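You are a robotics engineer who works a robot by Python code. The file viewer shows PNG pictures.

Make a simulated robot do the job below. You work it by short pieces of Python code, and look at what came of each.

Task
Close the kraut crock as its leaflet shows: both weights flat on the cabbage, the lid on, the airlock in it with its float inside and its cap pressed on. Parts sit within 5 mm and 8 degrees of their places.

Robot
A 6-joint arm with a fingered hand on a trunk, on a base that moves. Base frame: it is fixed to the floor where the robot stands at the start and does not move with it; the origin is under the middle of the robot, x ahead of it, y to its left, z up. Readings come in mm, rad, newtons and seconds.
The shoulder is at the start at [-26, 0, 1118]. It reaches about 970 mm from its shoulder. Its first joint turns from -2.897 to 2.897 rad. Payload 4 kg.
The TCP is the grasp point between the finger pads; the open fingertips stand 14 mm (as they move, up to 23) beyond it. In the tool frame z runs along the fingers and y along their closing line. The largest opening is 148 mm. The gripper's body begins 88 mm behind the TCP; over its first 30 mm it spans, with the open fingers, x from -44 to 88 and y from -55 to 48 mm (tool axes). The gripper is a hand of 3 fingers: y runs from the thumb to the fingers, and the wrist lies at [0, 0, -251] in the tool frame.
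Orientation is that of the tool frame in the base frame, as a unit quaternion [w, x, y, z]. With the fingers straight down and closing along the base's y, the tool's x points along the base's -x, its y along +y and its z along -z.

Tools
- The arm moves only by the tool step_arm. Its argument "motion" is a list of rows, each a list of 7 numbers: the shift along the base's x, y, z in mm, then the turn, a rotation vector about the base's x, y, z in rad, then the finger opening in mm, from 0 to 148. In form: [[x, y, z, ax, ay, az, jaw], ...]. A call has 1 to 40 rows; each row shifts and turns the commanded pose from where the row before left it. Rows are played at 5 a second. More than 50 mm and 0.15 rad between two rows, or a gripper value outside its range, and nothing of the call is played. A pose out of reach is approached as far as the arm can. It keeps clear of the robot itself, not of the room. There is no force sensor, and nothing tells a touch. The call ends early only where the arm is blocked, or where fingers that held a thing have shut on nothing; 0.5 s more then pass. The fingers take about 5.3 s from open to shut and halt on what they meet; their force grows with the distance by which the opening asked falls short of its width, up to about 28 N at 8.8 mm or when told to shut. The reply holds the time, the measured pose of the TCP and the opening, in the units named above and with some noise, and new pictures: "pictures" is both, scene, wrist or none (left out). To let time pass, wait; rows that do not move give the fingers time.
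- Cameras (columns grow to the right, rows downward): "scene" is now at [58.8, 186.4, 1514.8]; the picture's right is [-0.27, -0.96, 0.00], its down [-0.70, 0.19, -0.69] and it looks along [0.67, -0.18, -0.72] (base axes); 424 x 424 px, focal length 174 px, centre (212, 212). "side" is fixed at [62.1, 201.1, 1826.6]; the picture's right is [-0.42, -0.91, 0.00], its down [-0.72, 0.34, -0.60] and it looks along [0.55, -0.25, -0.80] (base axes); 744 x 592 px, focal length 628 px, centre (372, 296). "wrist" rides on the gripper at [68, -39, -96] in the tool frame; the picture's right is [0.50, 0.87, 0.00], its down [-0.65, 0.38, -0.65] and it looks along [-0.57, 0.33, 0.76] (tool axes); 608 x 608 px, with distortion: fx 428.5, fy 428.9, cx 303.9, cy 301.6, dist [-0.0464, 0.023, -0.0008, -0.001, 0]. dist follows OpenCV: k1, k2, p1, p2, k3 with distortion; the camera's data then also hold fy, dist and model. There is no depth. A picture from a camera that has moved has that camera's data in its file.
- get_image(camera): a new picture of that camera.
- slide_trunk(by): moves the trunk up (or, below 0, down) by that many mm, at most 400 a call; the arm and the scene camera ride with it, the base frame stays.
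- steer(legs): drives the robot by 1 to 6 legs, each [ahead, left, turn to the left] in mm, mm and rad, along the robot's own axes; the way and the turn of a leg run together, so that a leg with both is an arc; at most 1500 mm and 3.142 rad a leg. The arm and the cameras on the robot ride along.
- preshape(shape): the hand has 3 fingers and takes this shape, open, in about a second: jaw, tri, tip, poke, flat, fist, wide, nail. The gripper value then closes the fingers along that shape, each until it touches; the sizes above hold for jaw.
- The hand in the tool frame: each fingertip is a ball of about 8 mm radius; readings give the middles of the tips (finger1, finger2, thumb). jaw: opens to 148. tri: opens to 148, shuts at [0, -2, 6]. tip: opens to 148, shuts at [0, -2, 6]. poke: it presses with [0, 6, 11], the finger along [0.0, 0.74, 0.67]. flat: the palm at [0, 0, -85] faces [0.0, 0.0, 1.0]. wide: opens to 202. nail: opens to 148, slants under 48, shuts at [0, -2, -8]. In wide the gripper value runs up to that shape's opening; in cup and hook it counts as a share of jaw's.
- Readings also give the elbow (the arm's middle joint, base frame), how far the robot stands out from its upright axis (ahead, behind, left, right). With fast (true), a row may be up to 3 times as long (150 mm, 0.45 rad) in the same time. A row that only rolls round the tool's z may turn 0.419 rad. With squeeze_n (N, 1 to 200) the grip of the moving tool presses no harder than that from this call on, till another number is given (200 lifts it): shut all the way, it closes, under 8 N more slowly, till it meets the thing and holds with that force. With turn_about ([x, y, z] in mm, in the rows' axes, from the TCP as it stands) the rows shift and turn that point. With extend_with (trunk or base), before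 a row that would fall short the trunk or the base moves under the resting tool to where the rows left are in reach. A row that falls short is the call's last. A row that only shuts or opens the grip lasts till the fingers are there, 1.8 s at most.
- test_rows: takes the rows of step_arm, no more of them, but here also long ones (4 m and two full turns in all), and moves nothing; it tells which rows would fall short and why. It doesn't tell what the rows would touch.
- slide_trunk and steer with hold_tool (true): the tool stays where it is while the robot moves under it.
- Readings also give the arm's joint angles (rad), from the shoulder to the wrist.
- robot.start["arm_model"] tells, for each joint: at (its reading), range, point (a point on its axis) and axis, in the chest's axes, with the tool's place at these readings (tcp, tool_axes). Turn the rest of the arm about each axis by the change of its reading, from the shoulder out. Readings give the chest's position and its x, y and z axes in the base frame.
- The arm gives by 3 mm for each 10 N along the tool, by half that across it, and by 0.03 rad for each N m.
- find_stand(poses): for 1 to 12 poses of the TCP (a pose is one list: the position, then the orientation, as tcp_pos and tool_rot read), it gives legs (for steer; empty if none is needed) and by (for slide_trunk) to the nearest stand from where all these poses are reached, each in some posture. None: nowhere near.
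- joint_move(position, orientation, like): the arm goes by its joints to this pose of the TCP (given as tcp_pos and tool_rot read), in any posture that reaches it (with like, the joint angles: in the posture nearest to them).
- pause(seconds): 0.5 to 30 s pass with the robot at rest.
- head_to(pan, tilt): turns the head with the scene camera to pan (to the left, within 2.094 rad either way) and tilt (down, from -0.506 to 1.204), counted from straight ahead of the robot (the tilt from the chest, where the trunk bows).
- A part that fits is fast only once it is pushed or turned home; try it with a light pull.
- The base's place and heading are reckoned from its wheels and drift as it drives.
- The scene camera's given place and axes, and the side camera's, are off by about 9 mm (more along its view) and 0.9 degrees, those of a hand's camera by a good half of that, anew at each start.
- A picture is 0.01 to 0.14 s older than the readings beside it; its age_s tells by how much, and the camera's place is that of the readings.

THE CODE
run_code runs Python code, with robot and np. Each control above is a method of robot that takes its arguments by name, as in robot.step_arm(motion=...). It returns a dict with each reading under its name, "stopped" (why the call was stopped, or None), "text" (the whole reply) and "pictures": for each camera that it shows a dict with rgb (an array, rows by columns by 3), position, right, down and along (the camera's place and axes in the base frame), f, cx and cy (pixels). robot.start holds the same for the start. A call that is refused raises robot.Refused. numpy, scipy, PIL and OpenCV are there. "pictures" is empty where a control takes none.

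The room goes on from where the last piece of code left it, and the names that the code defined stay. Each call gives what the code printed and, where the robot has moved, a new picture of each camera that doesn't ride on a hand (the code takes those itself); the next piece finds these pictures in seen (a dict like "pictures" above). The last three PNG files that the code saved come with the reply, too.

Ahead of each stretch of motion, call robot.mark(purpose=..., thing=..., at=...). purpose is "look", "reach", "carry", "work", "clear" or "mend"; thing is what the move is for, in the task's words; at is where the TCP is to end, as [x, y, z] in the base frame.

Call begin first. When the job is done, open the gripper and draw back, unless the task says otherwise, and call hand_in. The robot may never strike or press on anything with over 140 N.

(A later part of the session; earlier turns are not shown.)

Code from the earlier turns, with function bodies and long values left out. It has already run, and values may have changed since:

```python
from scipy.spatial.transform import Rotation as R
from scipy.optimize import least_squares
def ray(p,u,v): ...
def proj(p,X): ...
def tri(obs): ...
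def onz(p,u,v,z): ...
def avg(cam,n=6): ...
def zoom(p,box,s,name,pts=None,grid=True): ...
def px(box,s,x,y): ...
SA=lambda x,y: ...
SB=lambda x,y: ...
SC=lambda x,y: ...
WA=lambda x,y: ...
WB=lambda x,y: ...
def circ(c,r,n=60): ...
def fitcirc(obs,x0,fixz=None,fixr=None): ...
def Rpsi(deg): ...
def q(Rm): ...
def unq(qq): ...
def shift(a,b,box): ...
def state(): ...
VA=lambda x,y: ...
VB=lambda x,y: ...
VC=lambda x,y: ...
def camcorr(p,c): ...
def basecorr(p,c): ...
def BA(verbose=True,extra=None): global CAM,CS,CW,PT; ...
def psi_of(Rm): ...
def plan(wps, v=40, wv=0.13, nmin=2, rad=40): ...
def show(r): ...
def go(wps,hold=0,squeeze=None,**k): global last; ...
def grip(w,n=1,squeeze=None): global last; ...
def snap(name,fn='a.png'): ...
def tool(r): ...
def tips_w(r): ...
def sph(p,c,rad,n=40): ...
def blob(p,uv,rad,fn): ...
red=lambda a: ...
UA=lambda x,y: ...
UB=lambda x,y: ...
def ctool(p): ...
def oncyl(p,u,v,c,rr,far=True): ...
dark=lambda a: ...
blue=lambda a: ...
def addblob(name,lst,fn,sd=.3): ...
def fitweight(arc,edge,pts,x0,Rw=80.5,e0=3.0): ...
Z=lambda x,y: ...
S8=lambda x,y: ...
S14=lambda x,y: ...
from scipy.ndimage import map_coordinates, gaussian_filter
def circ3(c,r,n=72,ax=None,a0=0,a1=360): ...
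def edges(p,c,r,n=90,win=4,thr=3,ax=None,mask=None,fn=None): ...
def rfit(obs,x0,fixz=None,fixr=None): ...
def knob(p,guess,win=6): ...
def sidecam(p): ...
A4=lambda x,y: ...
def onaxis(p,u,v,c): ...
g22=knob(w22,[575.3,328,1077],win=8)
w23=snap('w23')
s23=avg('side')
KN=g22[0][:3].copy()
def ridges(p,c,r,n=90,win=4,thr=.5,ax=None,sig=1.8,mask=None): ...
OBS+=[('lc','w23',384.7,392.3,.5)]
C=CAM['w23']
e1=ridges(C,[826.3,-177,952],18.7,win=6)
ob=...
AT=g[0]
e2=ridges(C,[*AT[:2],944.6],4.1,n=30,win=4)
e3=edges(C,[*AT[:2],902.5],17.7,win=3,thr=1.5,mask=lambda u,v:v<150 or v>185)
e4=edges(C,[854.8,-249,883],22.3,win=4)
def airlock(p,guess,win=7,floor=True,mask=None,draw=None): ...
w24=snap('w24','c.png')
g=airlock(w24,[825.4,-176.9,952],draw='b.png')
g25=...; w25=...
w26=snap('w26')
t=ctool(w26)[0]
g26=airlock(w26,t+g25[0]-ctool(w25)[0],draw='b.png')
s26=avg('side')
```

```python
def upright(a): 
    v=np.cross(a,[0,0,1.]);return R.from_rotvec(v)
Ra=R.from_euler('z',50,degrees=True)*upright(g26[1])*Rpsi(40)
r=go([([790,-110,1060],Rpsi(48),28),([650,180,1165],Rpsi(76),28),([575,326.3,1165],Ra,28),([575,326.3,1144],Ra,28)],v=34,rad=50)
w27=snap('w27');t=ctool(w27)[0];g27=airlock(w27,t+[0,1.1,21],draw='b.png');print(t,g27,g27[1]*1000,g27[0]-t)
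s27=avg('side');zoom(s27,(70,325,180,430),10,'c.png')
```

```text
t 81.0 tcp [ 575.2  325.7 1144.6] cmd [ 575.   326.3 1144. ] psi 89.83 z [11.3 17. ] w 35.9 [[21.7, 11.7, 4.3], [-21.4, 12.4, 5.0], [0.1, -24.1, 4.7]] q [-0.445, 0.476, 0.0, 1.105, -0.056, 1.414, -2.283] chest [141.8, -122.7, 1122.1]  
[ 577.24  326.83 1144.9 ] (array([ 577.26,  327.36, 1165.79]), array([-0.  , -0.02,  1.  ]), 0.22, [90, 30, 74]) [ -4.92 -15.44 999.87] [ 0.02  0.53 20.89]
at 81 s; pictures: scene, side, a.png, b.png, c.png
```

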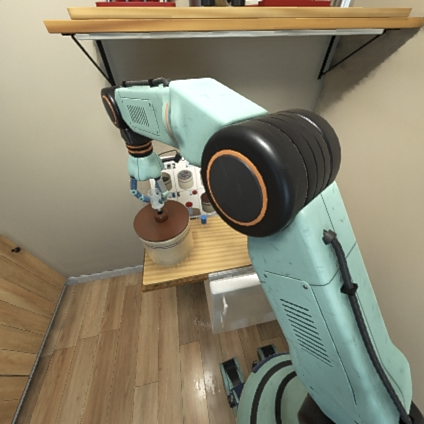

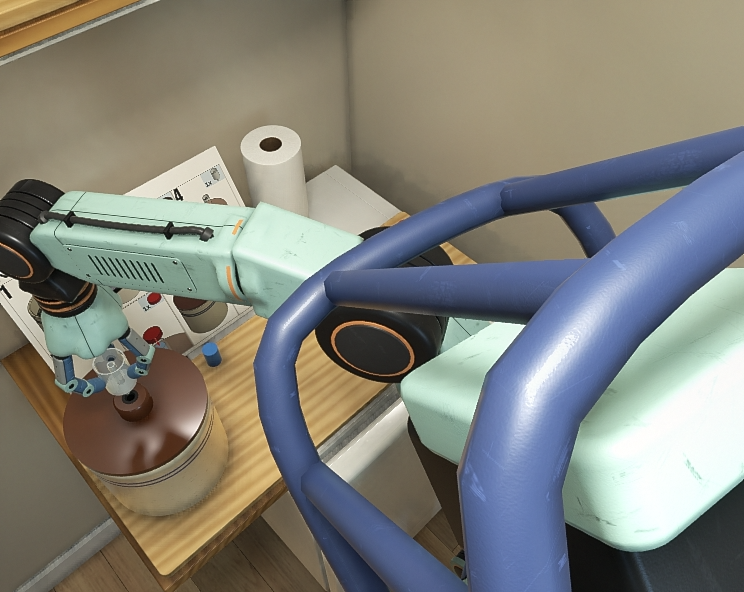

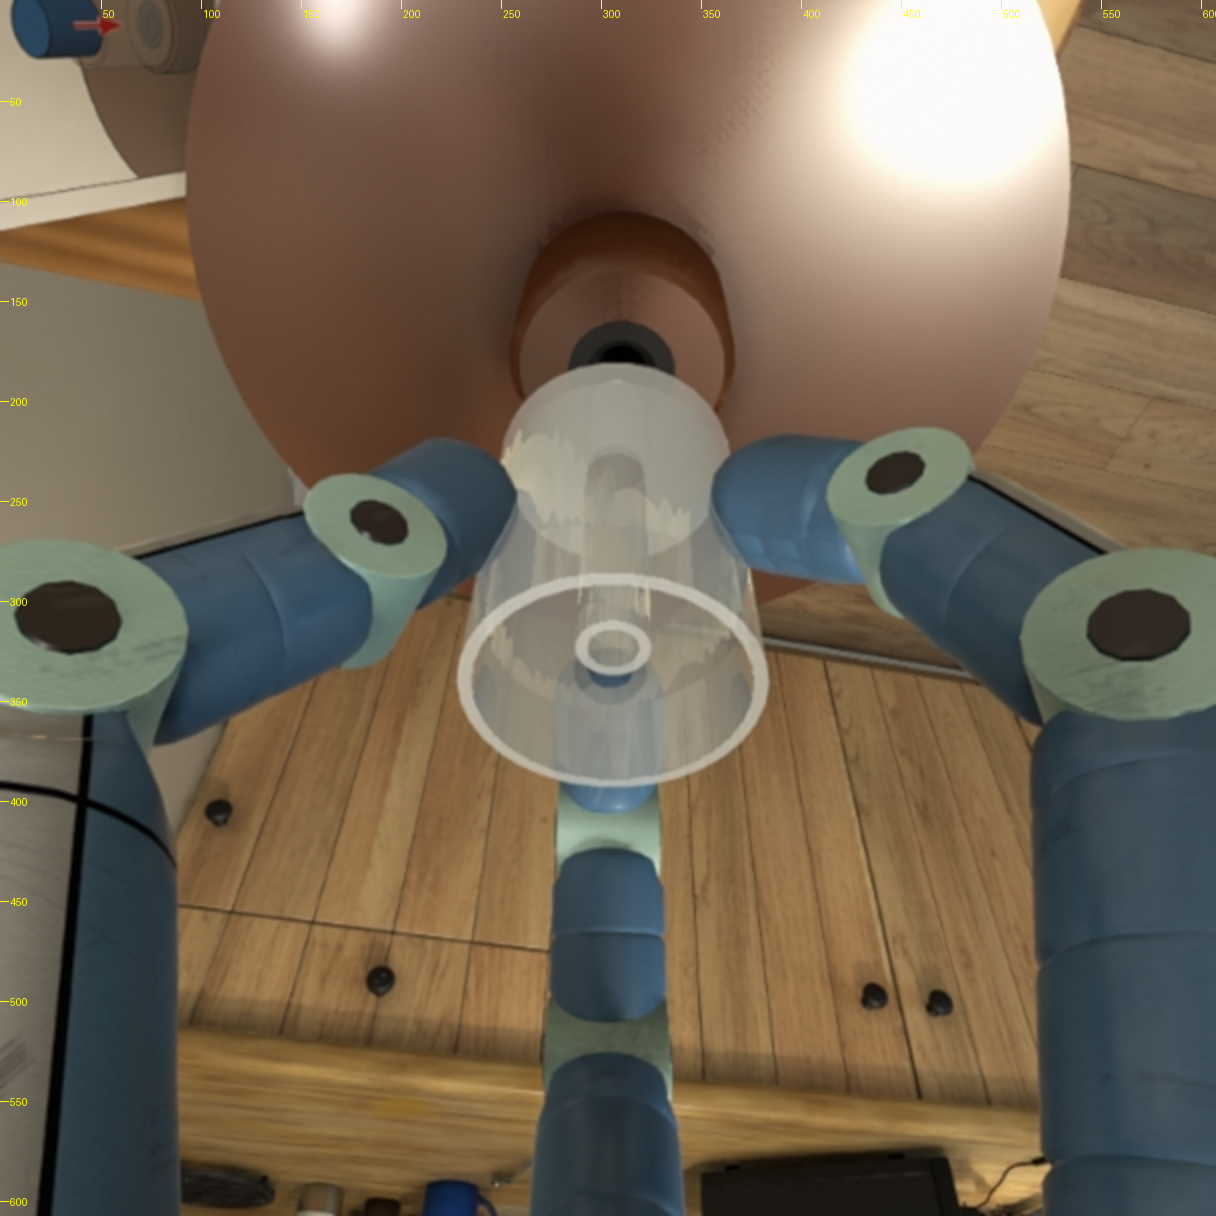

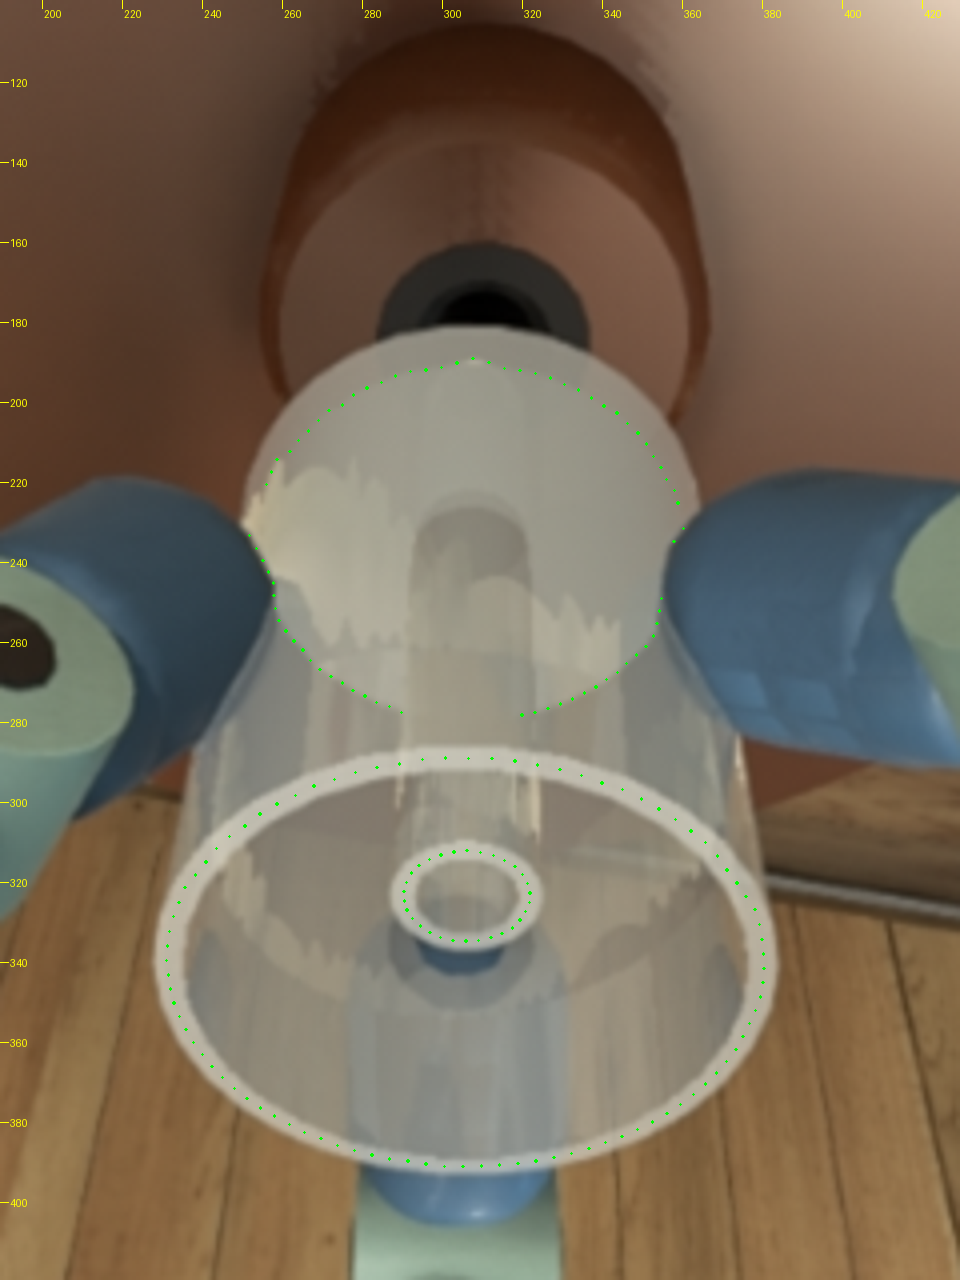

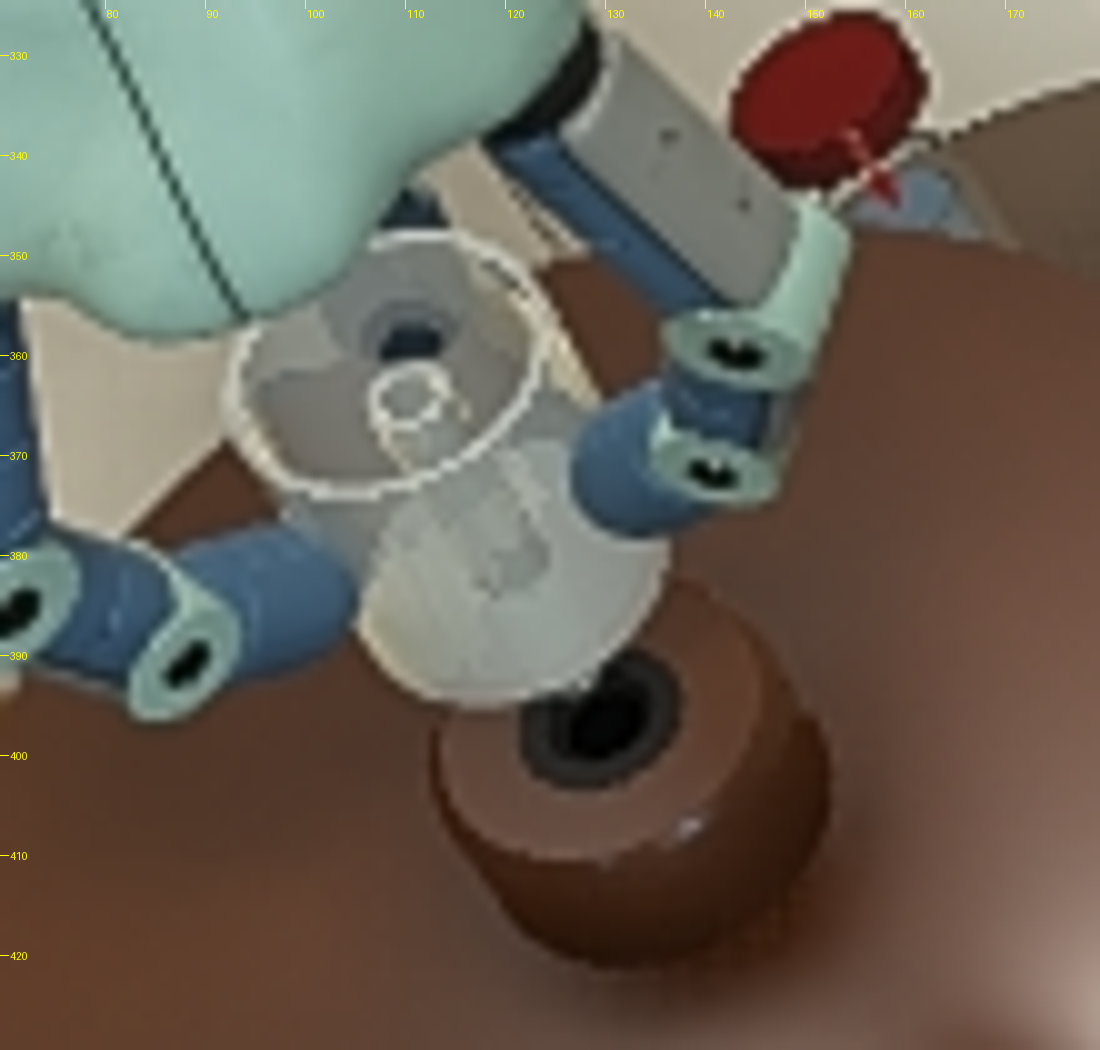

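```python
def multifit(sets,x0,prior=.05):
    RS=[(C['position'],np.array([ray(C,*e)[1] for e in E]).reshape(-1,3),z,rr,C['f']) for C,E,z,rr in sets]
    def f(x):
        M=R.from_rotvec([x[3],x[4],0]).as_matrix();res=[x[3:]/prior]
        for O,D,z,rr,ff in RS:
            o=(O-x[:3])@M;D=D@M;t=(z-o[2])/D[:,2];X=o+D*t[:,None];res.append((np.hypot(X[:,0],X[:,1])-rr)/t*ff)
        return np.concatenate(res)
    s=least_squares(f,np.r_[x0[:3],0,0],loss='cauchy',f_scale=.5,x_scale=[1,1,1,.02,.02]);x=s.x
    return x[:3],R.from_rotvec([x[3],x[4],0]).apply([0,0,1.])*1000,round(float(np.median(np.abs(s.fun))),2)
def lidfit(p,mask=None):
    C=camcorr(p,CW)
    eg=edges(C,KN,10.93,win=5,mask=mask);el=edges(C,KN-[0,0,26.2],96.2,n=200,win=7)
    g=rfit([(C,*a) for a in el],[*KN[:2],KN[2]-26.2,96.2],fixz=KN[2]-26.2)
    g2=rfit([(C,*a) for a in eg],[*KN,11],fixz=KN[2]) if len(eg)>8 else None
    return g,g2
C=camcorr(w27,CW);Cs=sidecam(s27)
gl,gg=lidfit(w27,lambda u,v:v<180);print(gl,gg)
e2=edges(sidecam(s23),KN,11,n=40,win=2.5);gs=rfit([(Cs,*a) for a in e2],[*KN,11],fixz=KN[2]);print('side grom',gs);KS=gs[0][:3]
Cs['position']=Cs['position']+gg[0][:3]-gs[0][:3]
x=g27[0];a=g27[1]
sets=[(C,ridges(C,x,18.6,win=3,sig=2.2),0,18.6),(C,ridges(C,x-8*a,4.17,n=30,win=3),-8,4.17),(C,edges(C,x-49*a,17.8,win=2,thr=1,mask=lambda u,v:v<212 or v>258),-49,17.8),(C,edges(C,x-52*a,19.5,win=4,mask=lambda u,v:v<215),-52,19.5),
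(Cs,ridges(Cs,x,18.6,win=2,sig=.8,thr=5,mask=lambda u,v:v>357 or u>107),0,18.6),(Cs,edges(Cs,x-52*a,19.5,win=2,thr=15,mask=lambda u,v:v>381),-52,19.5)]
print([len(s_[1]) for s_ in sets])
for S in (sets[:3],sets[:4],sets):
    p_,a_,e_=multifit(S,x);print(p_,a_,e_,'tip',p_-a_/1000*78)
zoom(s27,(70,325,180,430),10,'c.png',sets[4][1]+sets[5][1]+list(proj(Cs,circ3(p_-a_*.078,4.5,16))))
zoom(w27,(220,120,400,300),6,'b.png',sets[3][1]+sets[2][1]+list(proj(C,circ3(p_-a_*.078,4.5,24))))
sc=avg('scene');zoom(sc,(125,175,195,245),14,'a.png')
```

```text
(array([ 576.93,  328.03, 1051.13,   95.98]), 0.2, 122) (array([ 576.81,  328.17, 1077.33,   10.84]), 0.06, 40)
side grom (array([ 574.58,  326.77, 1077.33,   10.84]), 0.03, 40)
[90, 30, 53, 34, 78, 48]
[ 577.26  327.36 1165.8 ] [ -4.65 -15.27 999.87] 0.16 tip [ 577.62  328.55 1087.81]
[ 577.26  327.37 1165.79] [ -4.48 -15.32 999.87] 0.14 tip [ 577.6   328.56 1087.8 ]
[ 577.33  327.25 1165.93] [ -4.24 -15.53 999.87] 0.27 tip [ 577.66  328.46 1087.94]
at 81 s; pictures: c.png, b.png, a.png
```

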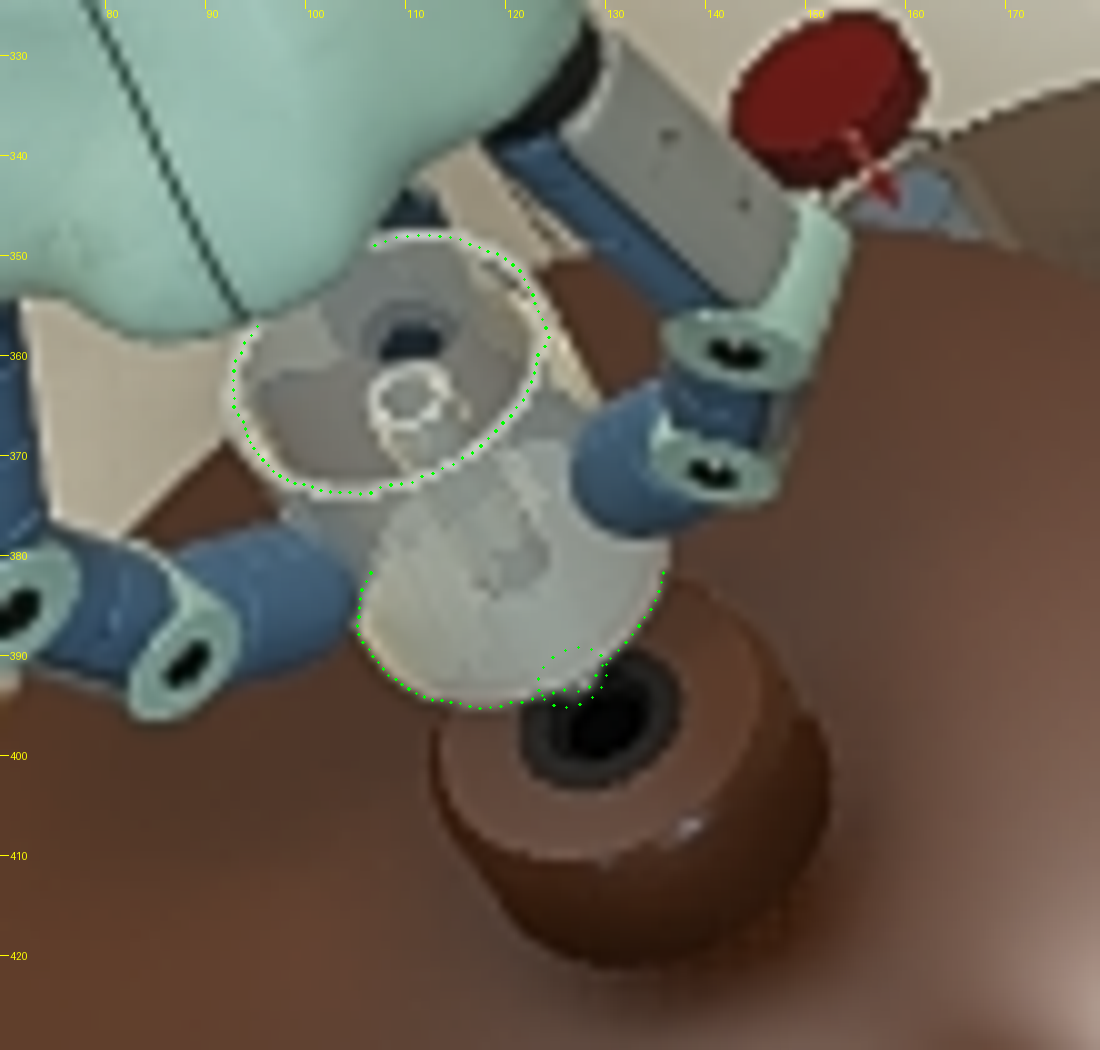

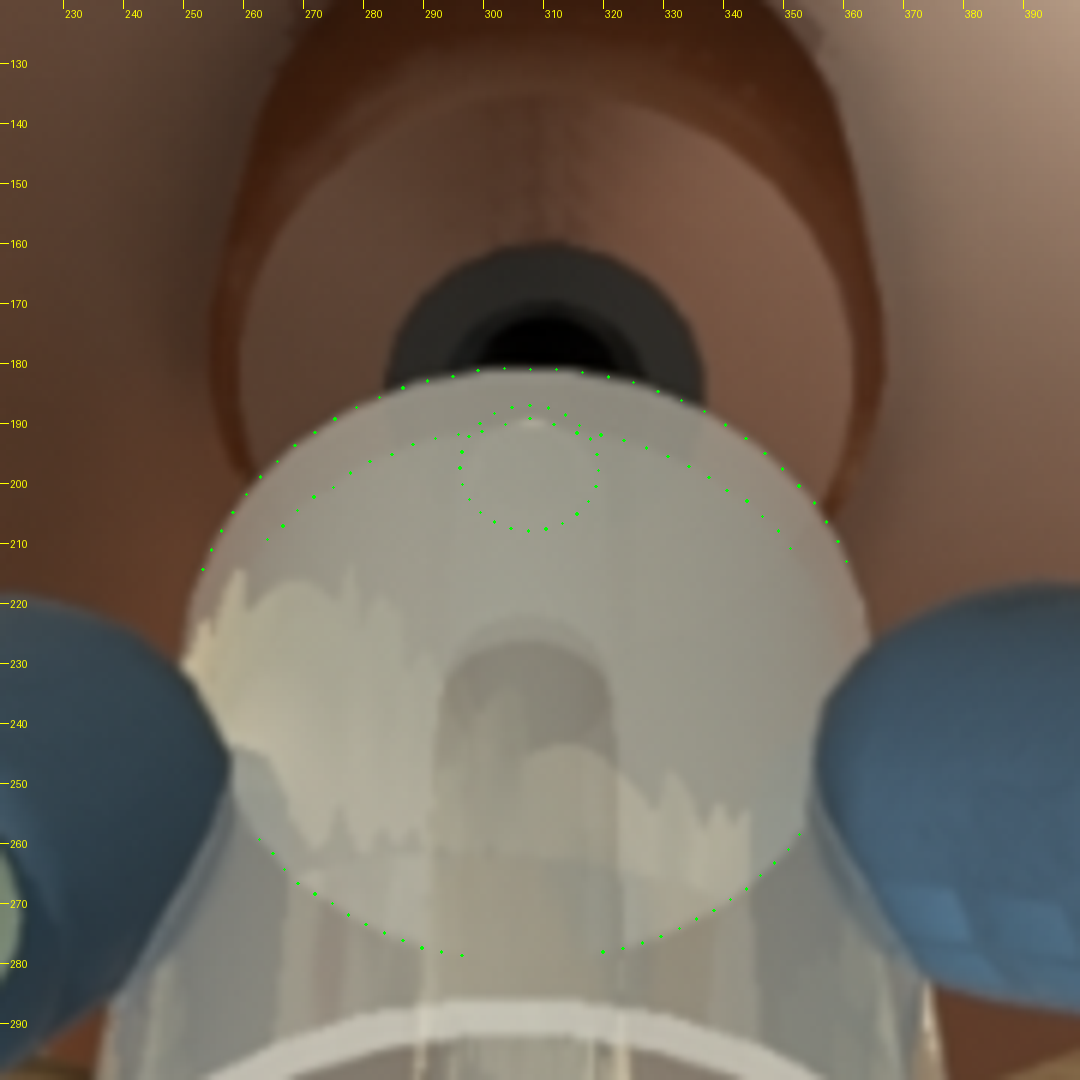

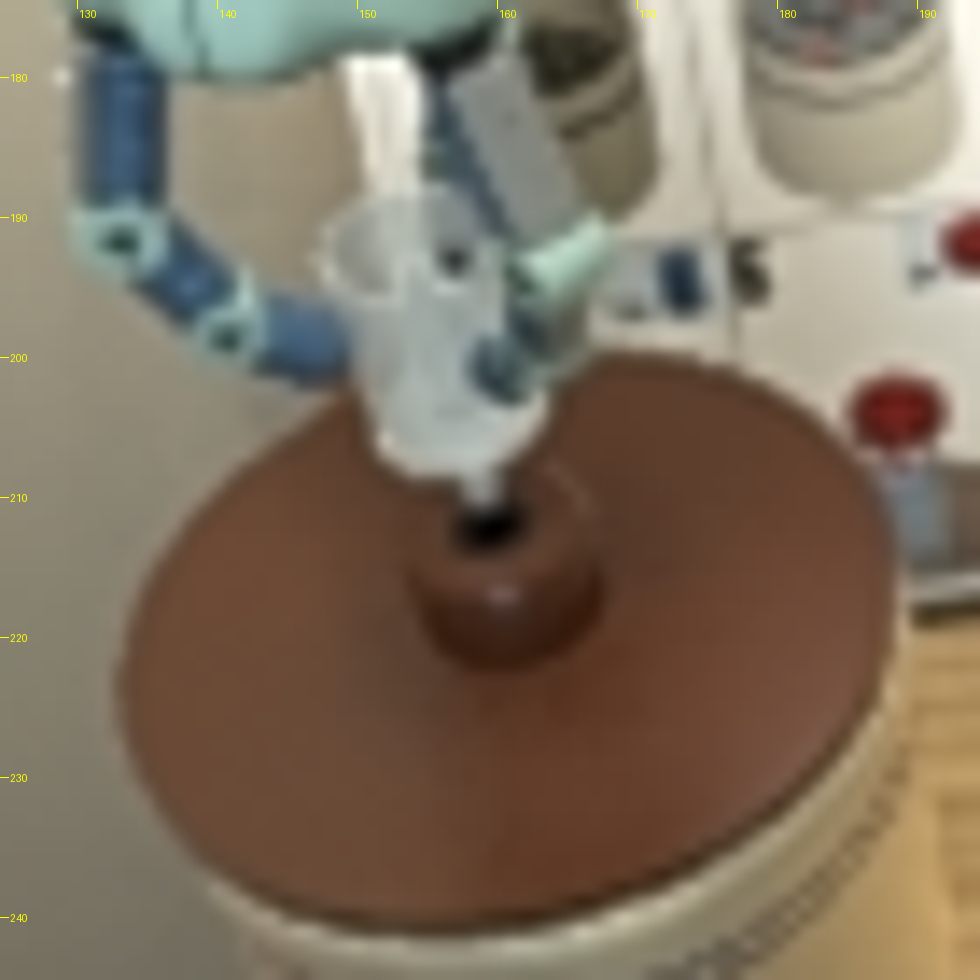

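```python
Ra=upright(a_/1000)*Ra
r=go([([574.5,326.7,1137],Ra,28),([574.5,326.7,1123],Ra,28)],v=6,rad=3)
w28=snap('w28');t=ctool(w28)[0];g28=airlock(w28,t+[0,.8,21],draw='b.png');print(t,g28,g28[1]*1000,g28[0]-t,'tip',g28[0]-76*g28[1]);print(lidfit(w28,lambda u,v:v<180))
s28=avg('side');zoom(s28,(70,325,180,430),10,'c.png')
```

```text
t 82.4 tcp [ 574.8  325.9 1123.7] cmd [ 574.5  326.7 1123. ] psi 89.84 z [4.2 4.2] w 35.9 [[21.7, 11.7, 4.3], [-21.4, 12.4, 5.0], [0.1, -24.1, 4.7]] q [-0.445, 0.492, 0.0, 1.138, -0.061, 1.381, -2.279] chest [141.8, -122.6, 1122.1]  
[ 575.87  325.97 1123.79] (array([ 576.02,  326.61, 1144.62]), array([ 0.01, -0.01,  1.  ]), 0.21, [90, 30, 76]) [  7.04 -11.54 999.91] [ 0.15  0.64 20.83] tip [ 575.48  327.49 1068.63]
((array([ 575.65,  327.5 , 1051.13,   96.07]), 0.15, 108), None)
at 82 s; pictures: scene, side, a.png, b.png, c.png
```

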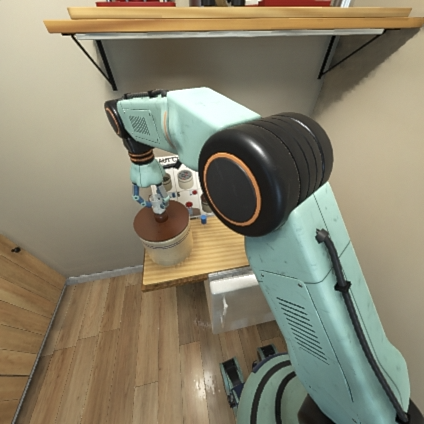

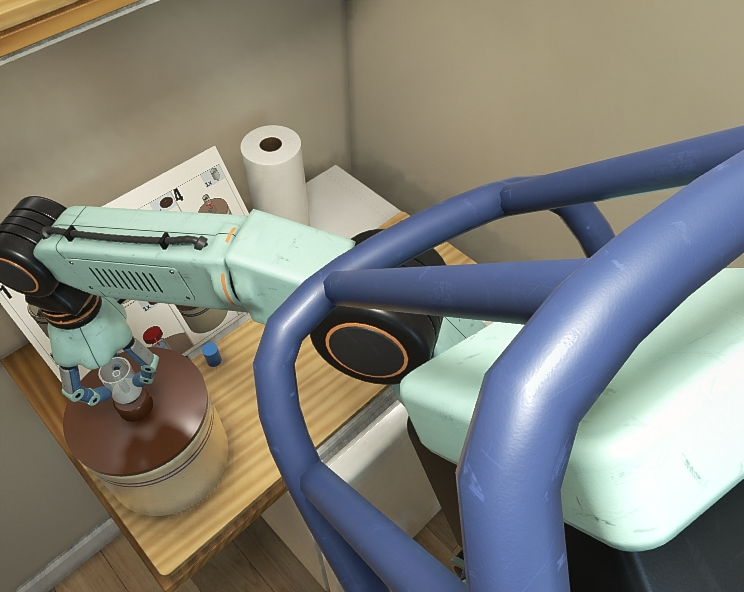

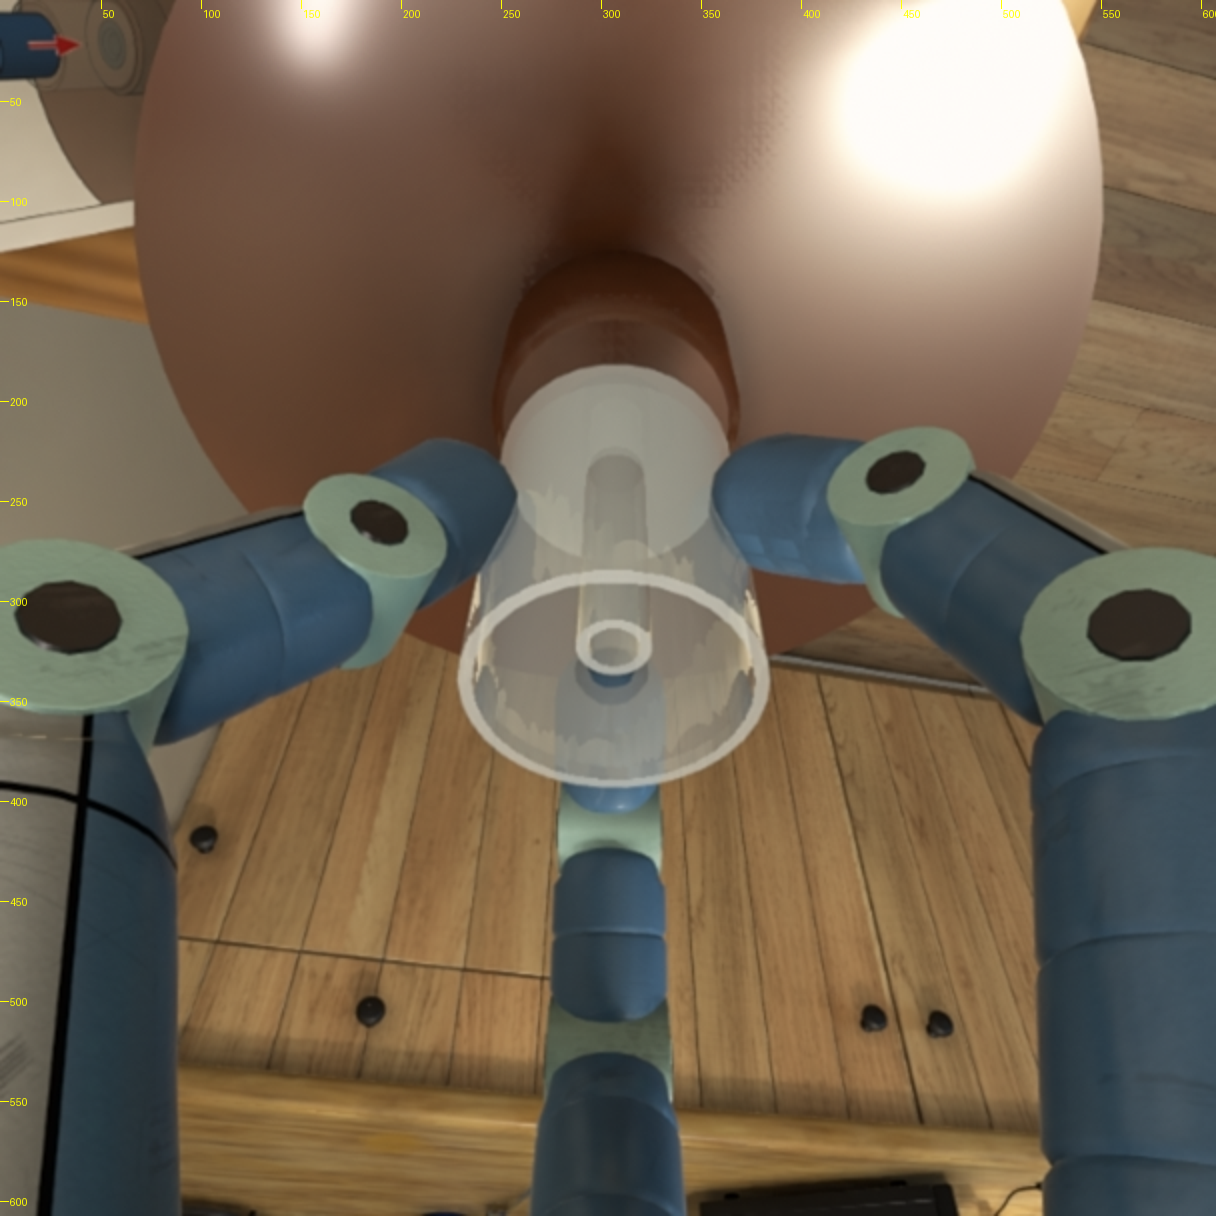

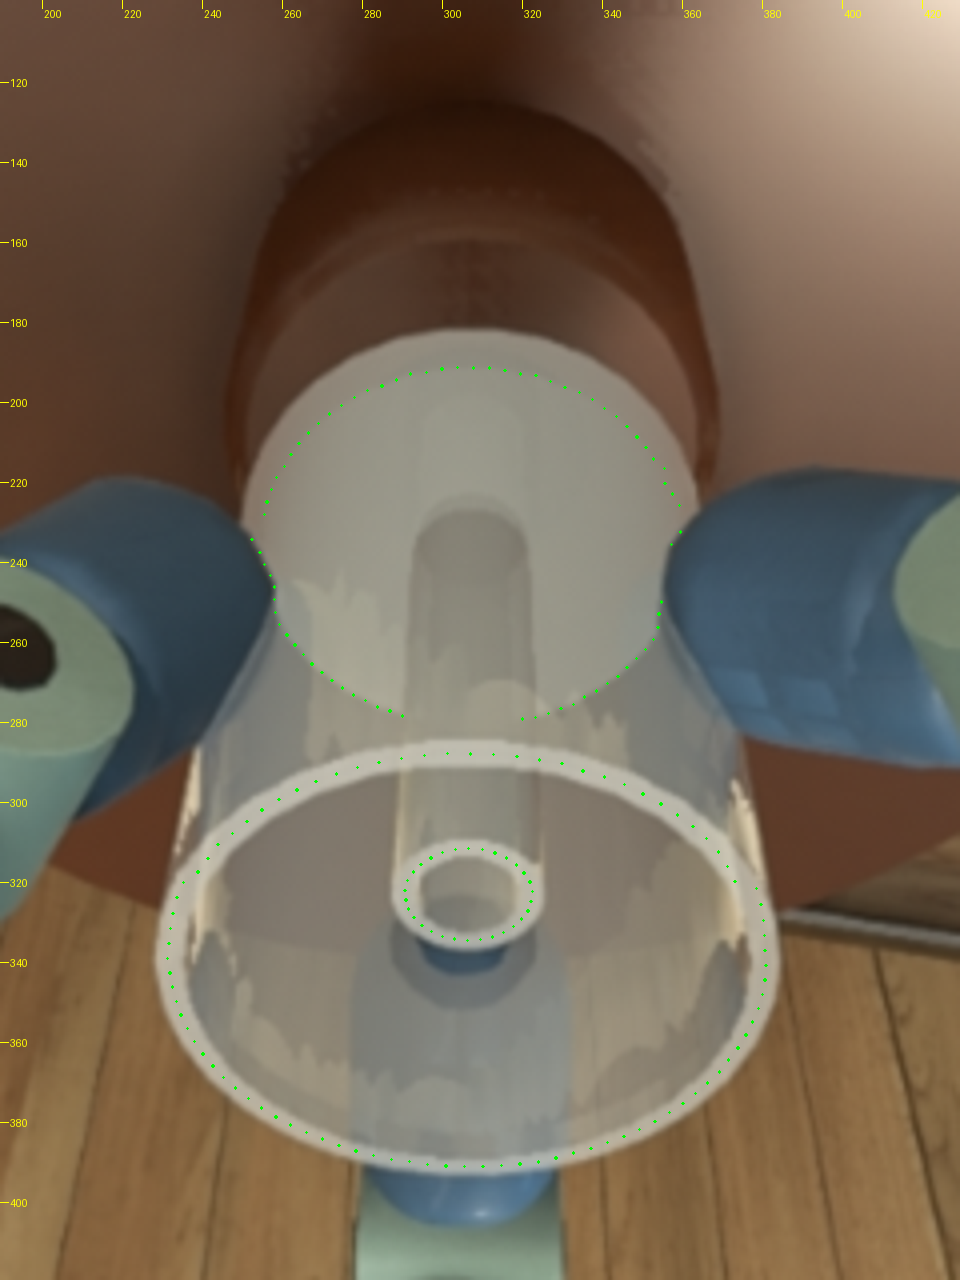

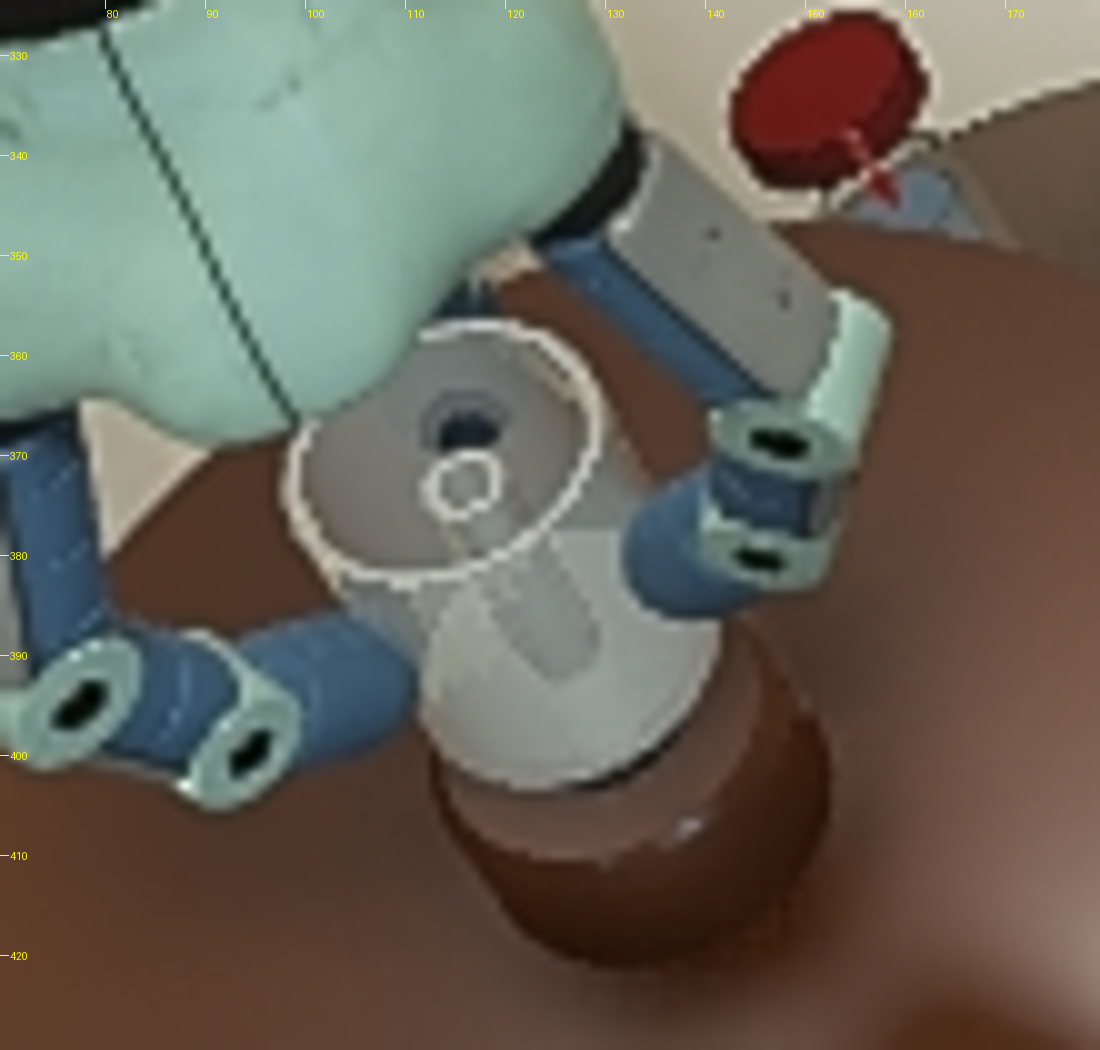

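```python
robot.mark(purpose='work',thing='airlock',at=[575.6,326.7,1108])
r=go([([574.3,327.2,1101.5],Ra,28)],v=6,hold=1)
w29=snap('w29');t=ctool(w29)[0];g29=airlock(w29,t+[0,.8,21.5],draw='b.png');print(t,g29,g29[1]*1000,g29[0]-t,'bottom',g29[0]-52*g29[1]);print(lidfit(w29,lambda u,v:v<180))
s29=avg('side');zoom(s29,(70,325,180,430),10,'c.png')
```

```text
t 84.0 tcp [ 574.1  327.2 1105.1] cmd [ 574.3  327.2 1101.5] psi 89.84 z [5.7 5.6] w 36.4 [[20.1, 11.8, 5.2], [-21.4, 12.4, 5.0], [0.6, -23.3, 5.0]] q [-0.443, 0.499, 0.0, 1.178, -0.061, 1.332, -2.279] chest [142.2, -121.6, 1121.2]  
[ 575.84  326.72 1105.91] (array([ 575.33,  328.  , 1128.14]), array([-0., -0.,  1.]), 0.21, [87, 30, 73]) [  -1.53   -1.89 1000.  ] [-0.5   1.28 22.23] bottom [ 575.41  328.1  1076.14]
((array([ 575.98,  327.19, 1051.13,   95.61]), 0.17, 110), None)
at 84 s; pictures: scene, side, a.png, b.png, c.png
```

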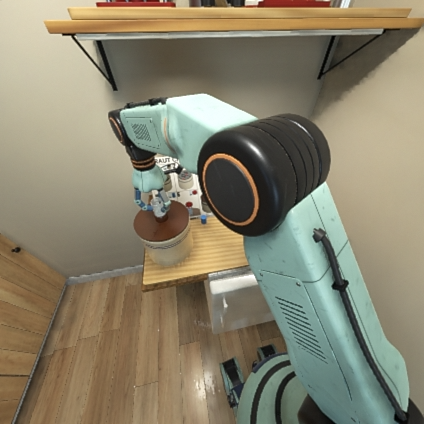

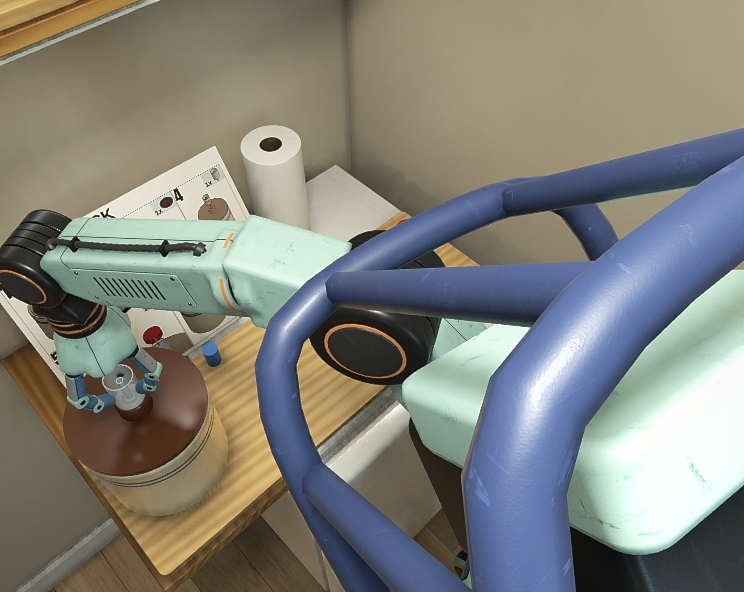

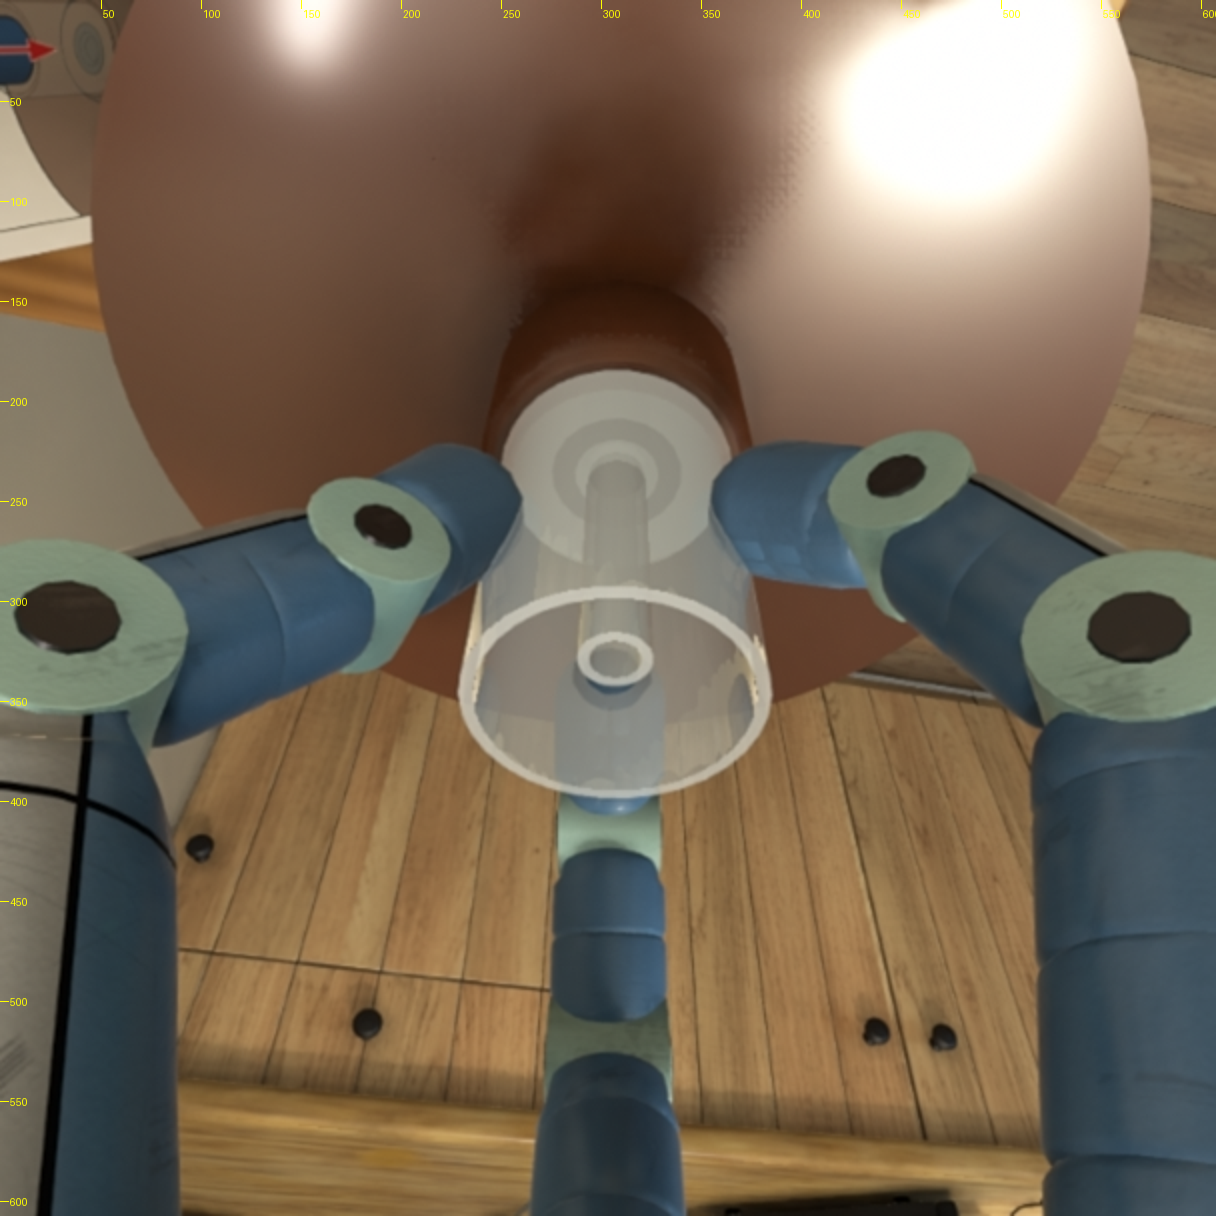

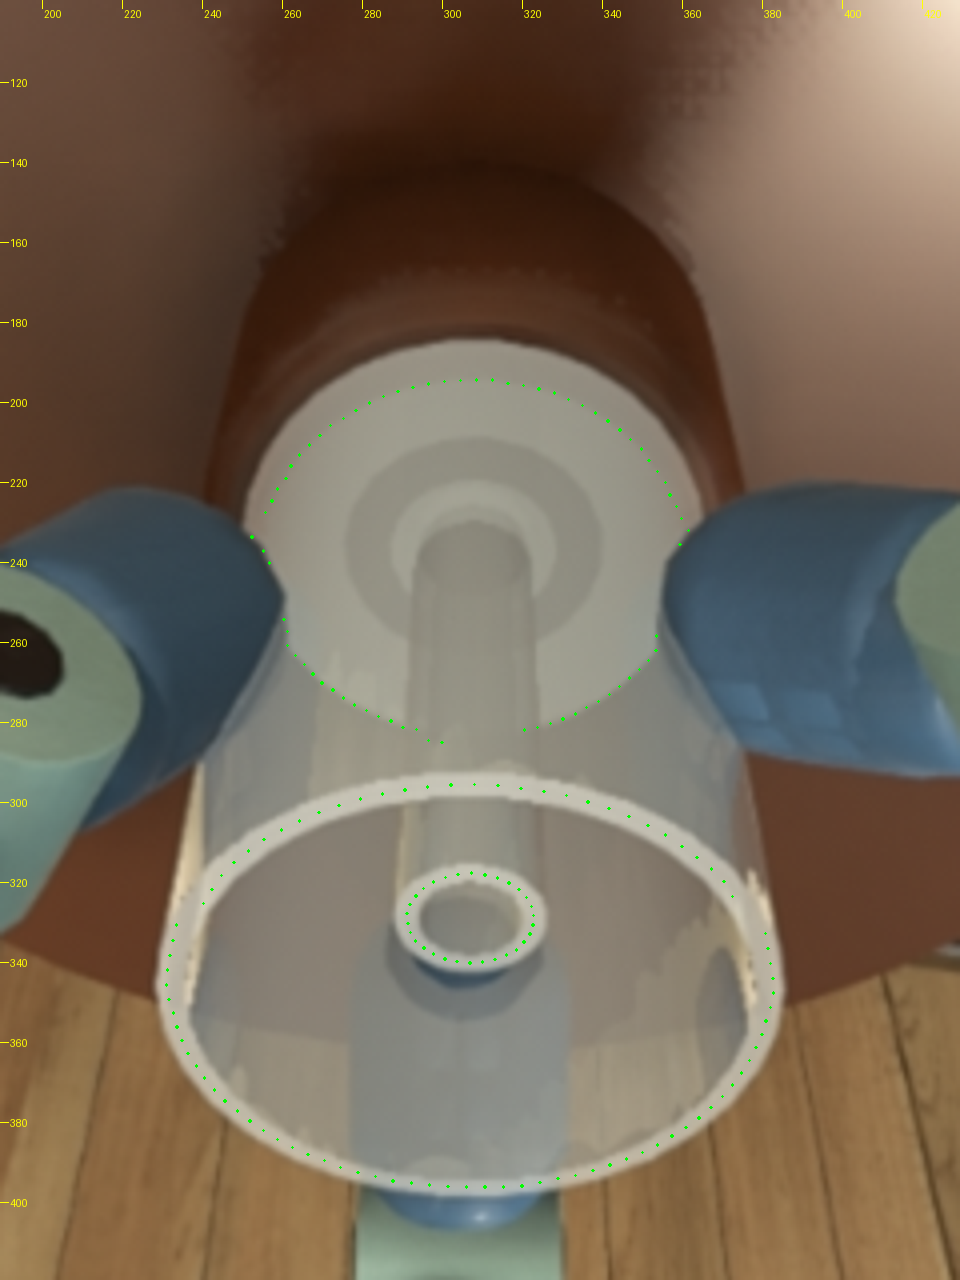

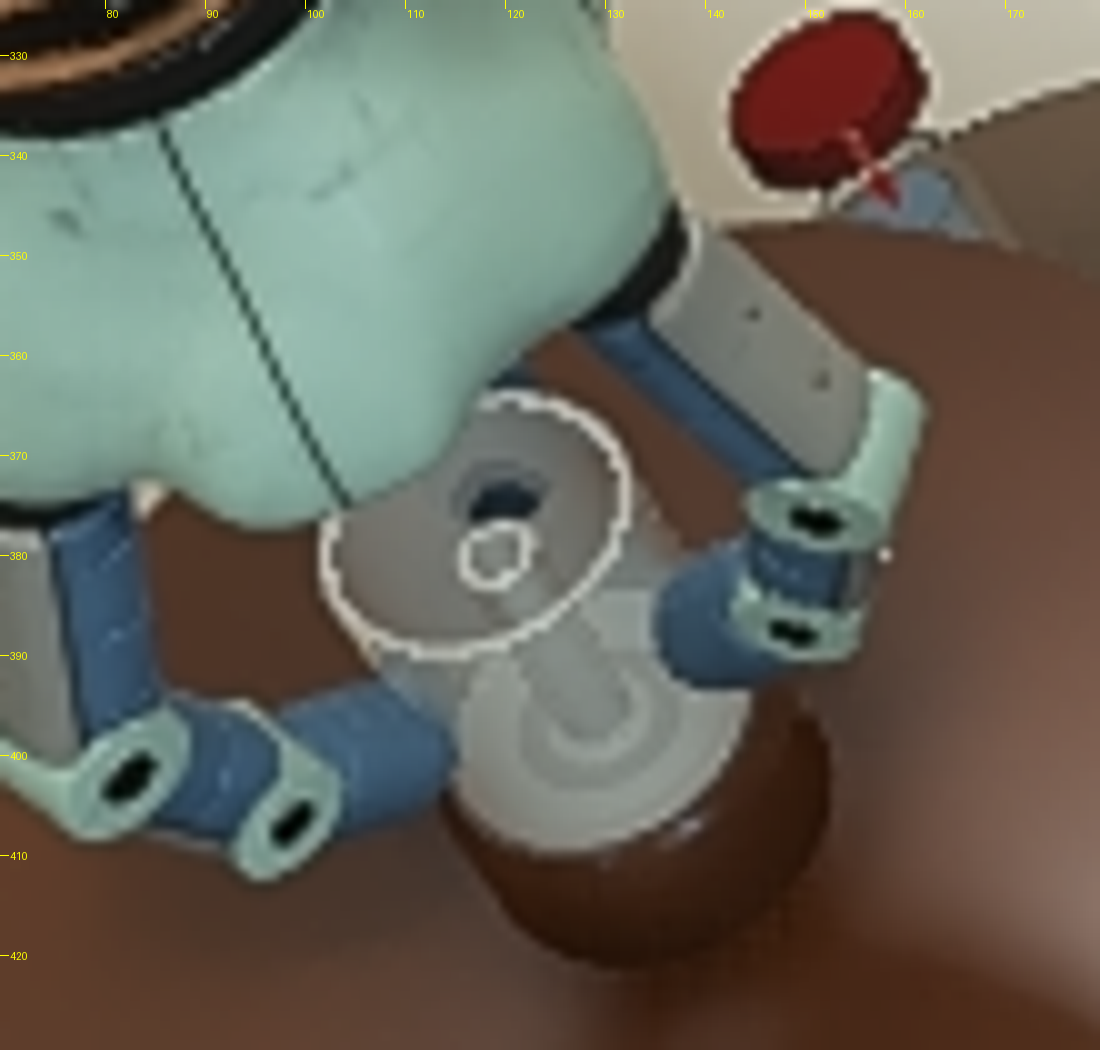

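```python
r=go([([574.3,327.2,1110],Ra,28)],v=5)
w30=snap('w30');t=ctool(w30)[0];g30=airlock(w30,t+[0,.8,21],draw='b.png');print(t,g30,g30[1]*1000,g30[0]-t,'bottom',g30[0]-52*g30[1]);print(lidfit(w30,lambda u,v:v<180))
s30=avg('side');zoom(s30,(70,325,180,430),10,'c.png')
def sidering(p,z=1129,rr=18.6):
    Cs=sidecam(p);e=ridges(Cs,[*KS[:2],z],rr,win=3,sig=.8,thr=5);g=rfit([(Cs,*a) for a in e],[*KS[:2],z,rr],fixz=z)[0]
    return onaxis(Cs,*proj(Cs,g[:3])[0],KS)
def sidelid(p,z=1051):
    Cs=sidecam(p);e=edges(Cs,[*KS[:2],z],97,n=200,win=2.5,thr=8,mask=lambda u,v:(u>165 and v<390) or (u<75 and v>400));g=rfit([(Cs,*a) for a in e],[*KS[:2],z,97],fixz=z,fixr=97.2)[0]
    return onaxis(Cs,*proj(Cs,g[:3])[0],KS)
print(sidering(s29),sidering(s30),sidelid(s23),sidelid(s29),sidelid(s30),shift(s29,s30,(90,440,190,480)))
```

```text
t 85.1 tcp [ 576.8  327.2 1108. ] cmd [ 574.3  327.2 1110. ] psi 89.84 z [2.8 2.8] w 36.0 [[20.1, 11.8, 5.2], [-21.4, 12.4, 5.0], [0.6, -23.3, 5.0]] q [-0.443, 0.501, 0.0, 1.171, -0.063, 1.342, -2.279] chest [143.1, -122.5, 1121.8]  
[ 578.31  327.26 1107.16] (array([ 577.98,  328.29, 1127.81]), array([-0.,  0.,  1.]), 0.21, [89, 30, 78]) [ -3.31   1.03 999.99] [-0.33  1.02 20.65] bottom [ 578.15  328.23 1075.81]
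((array([ 578.91,  327.03, 1051.13,   95.38]), 0.21, 88), None)
[ 574.63  326.55 1129.48] [ 574.87  325.55 1130.72] [ 574.56  326.85 1050.3 ] [ 574.58  326.78 1050.53] [ 574.83  325.71 1051.53] [ 0.27 -1.2 ]
at 85 s; pictures: scene, side, a.png, b.png, c.png
```

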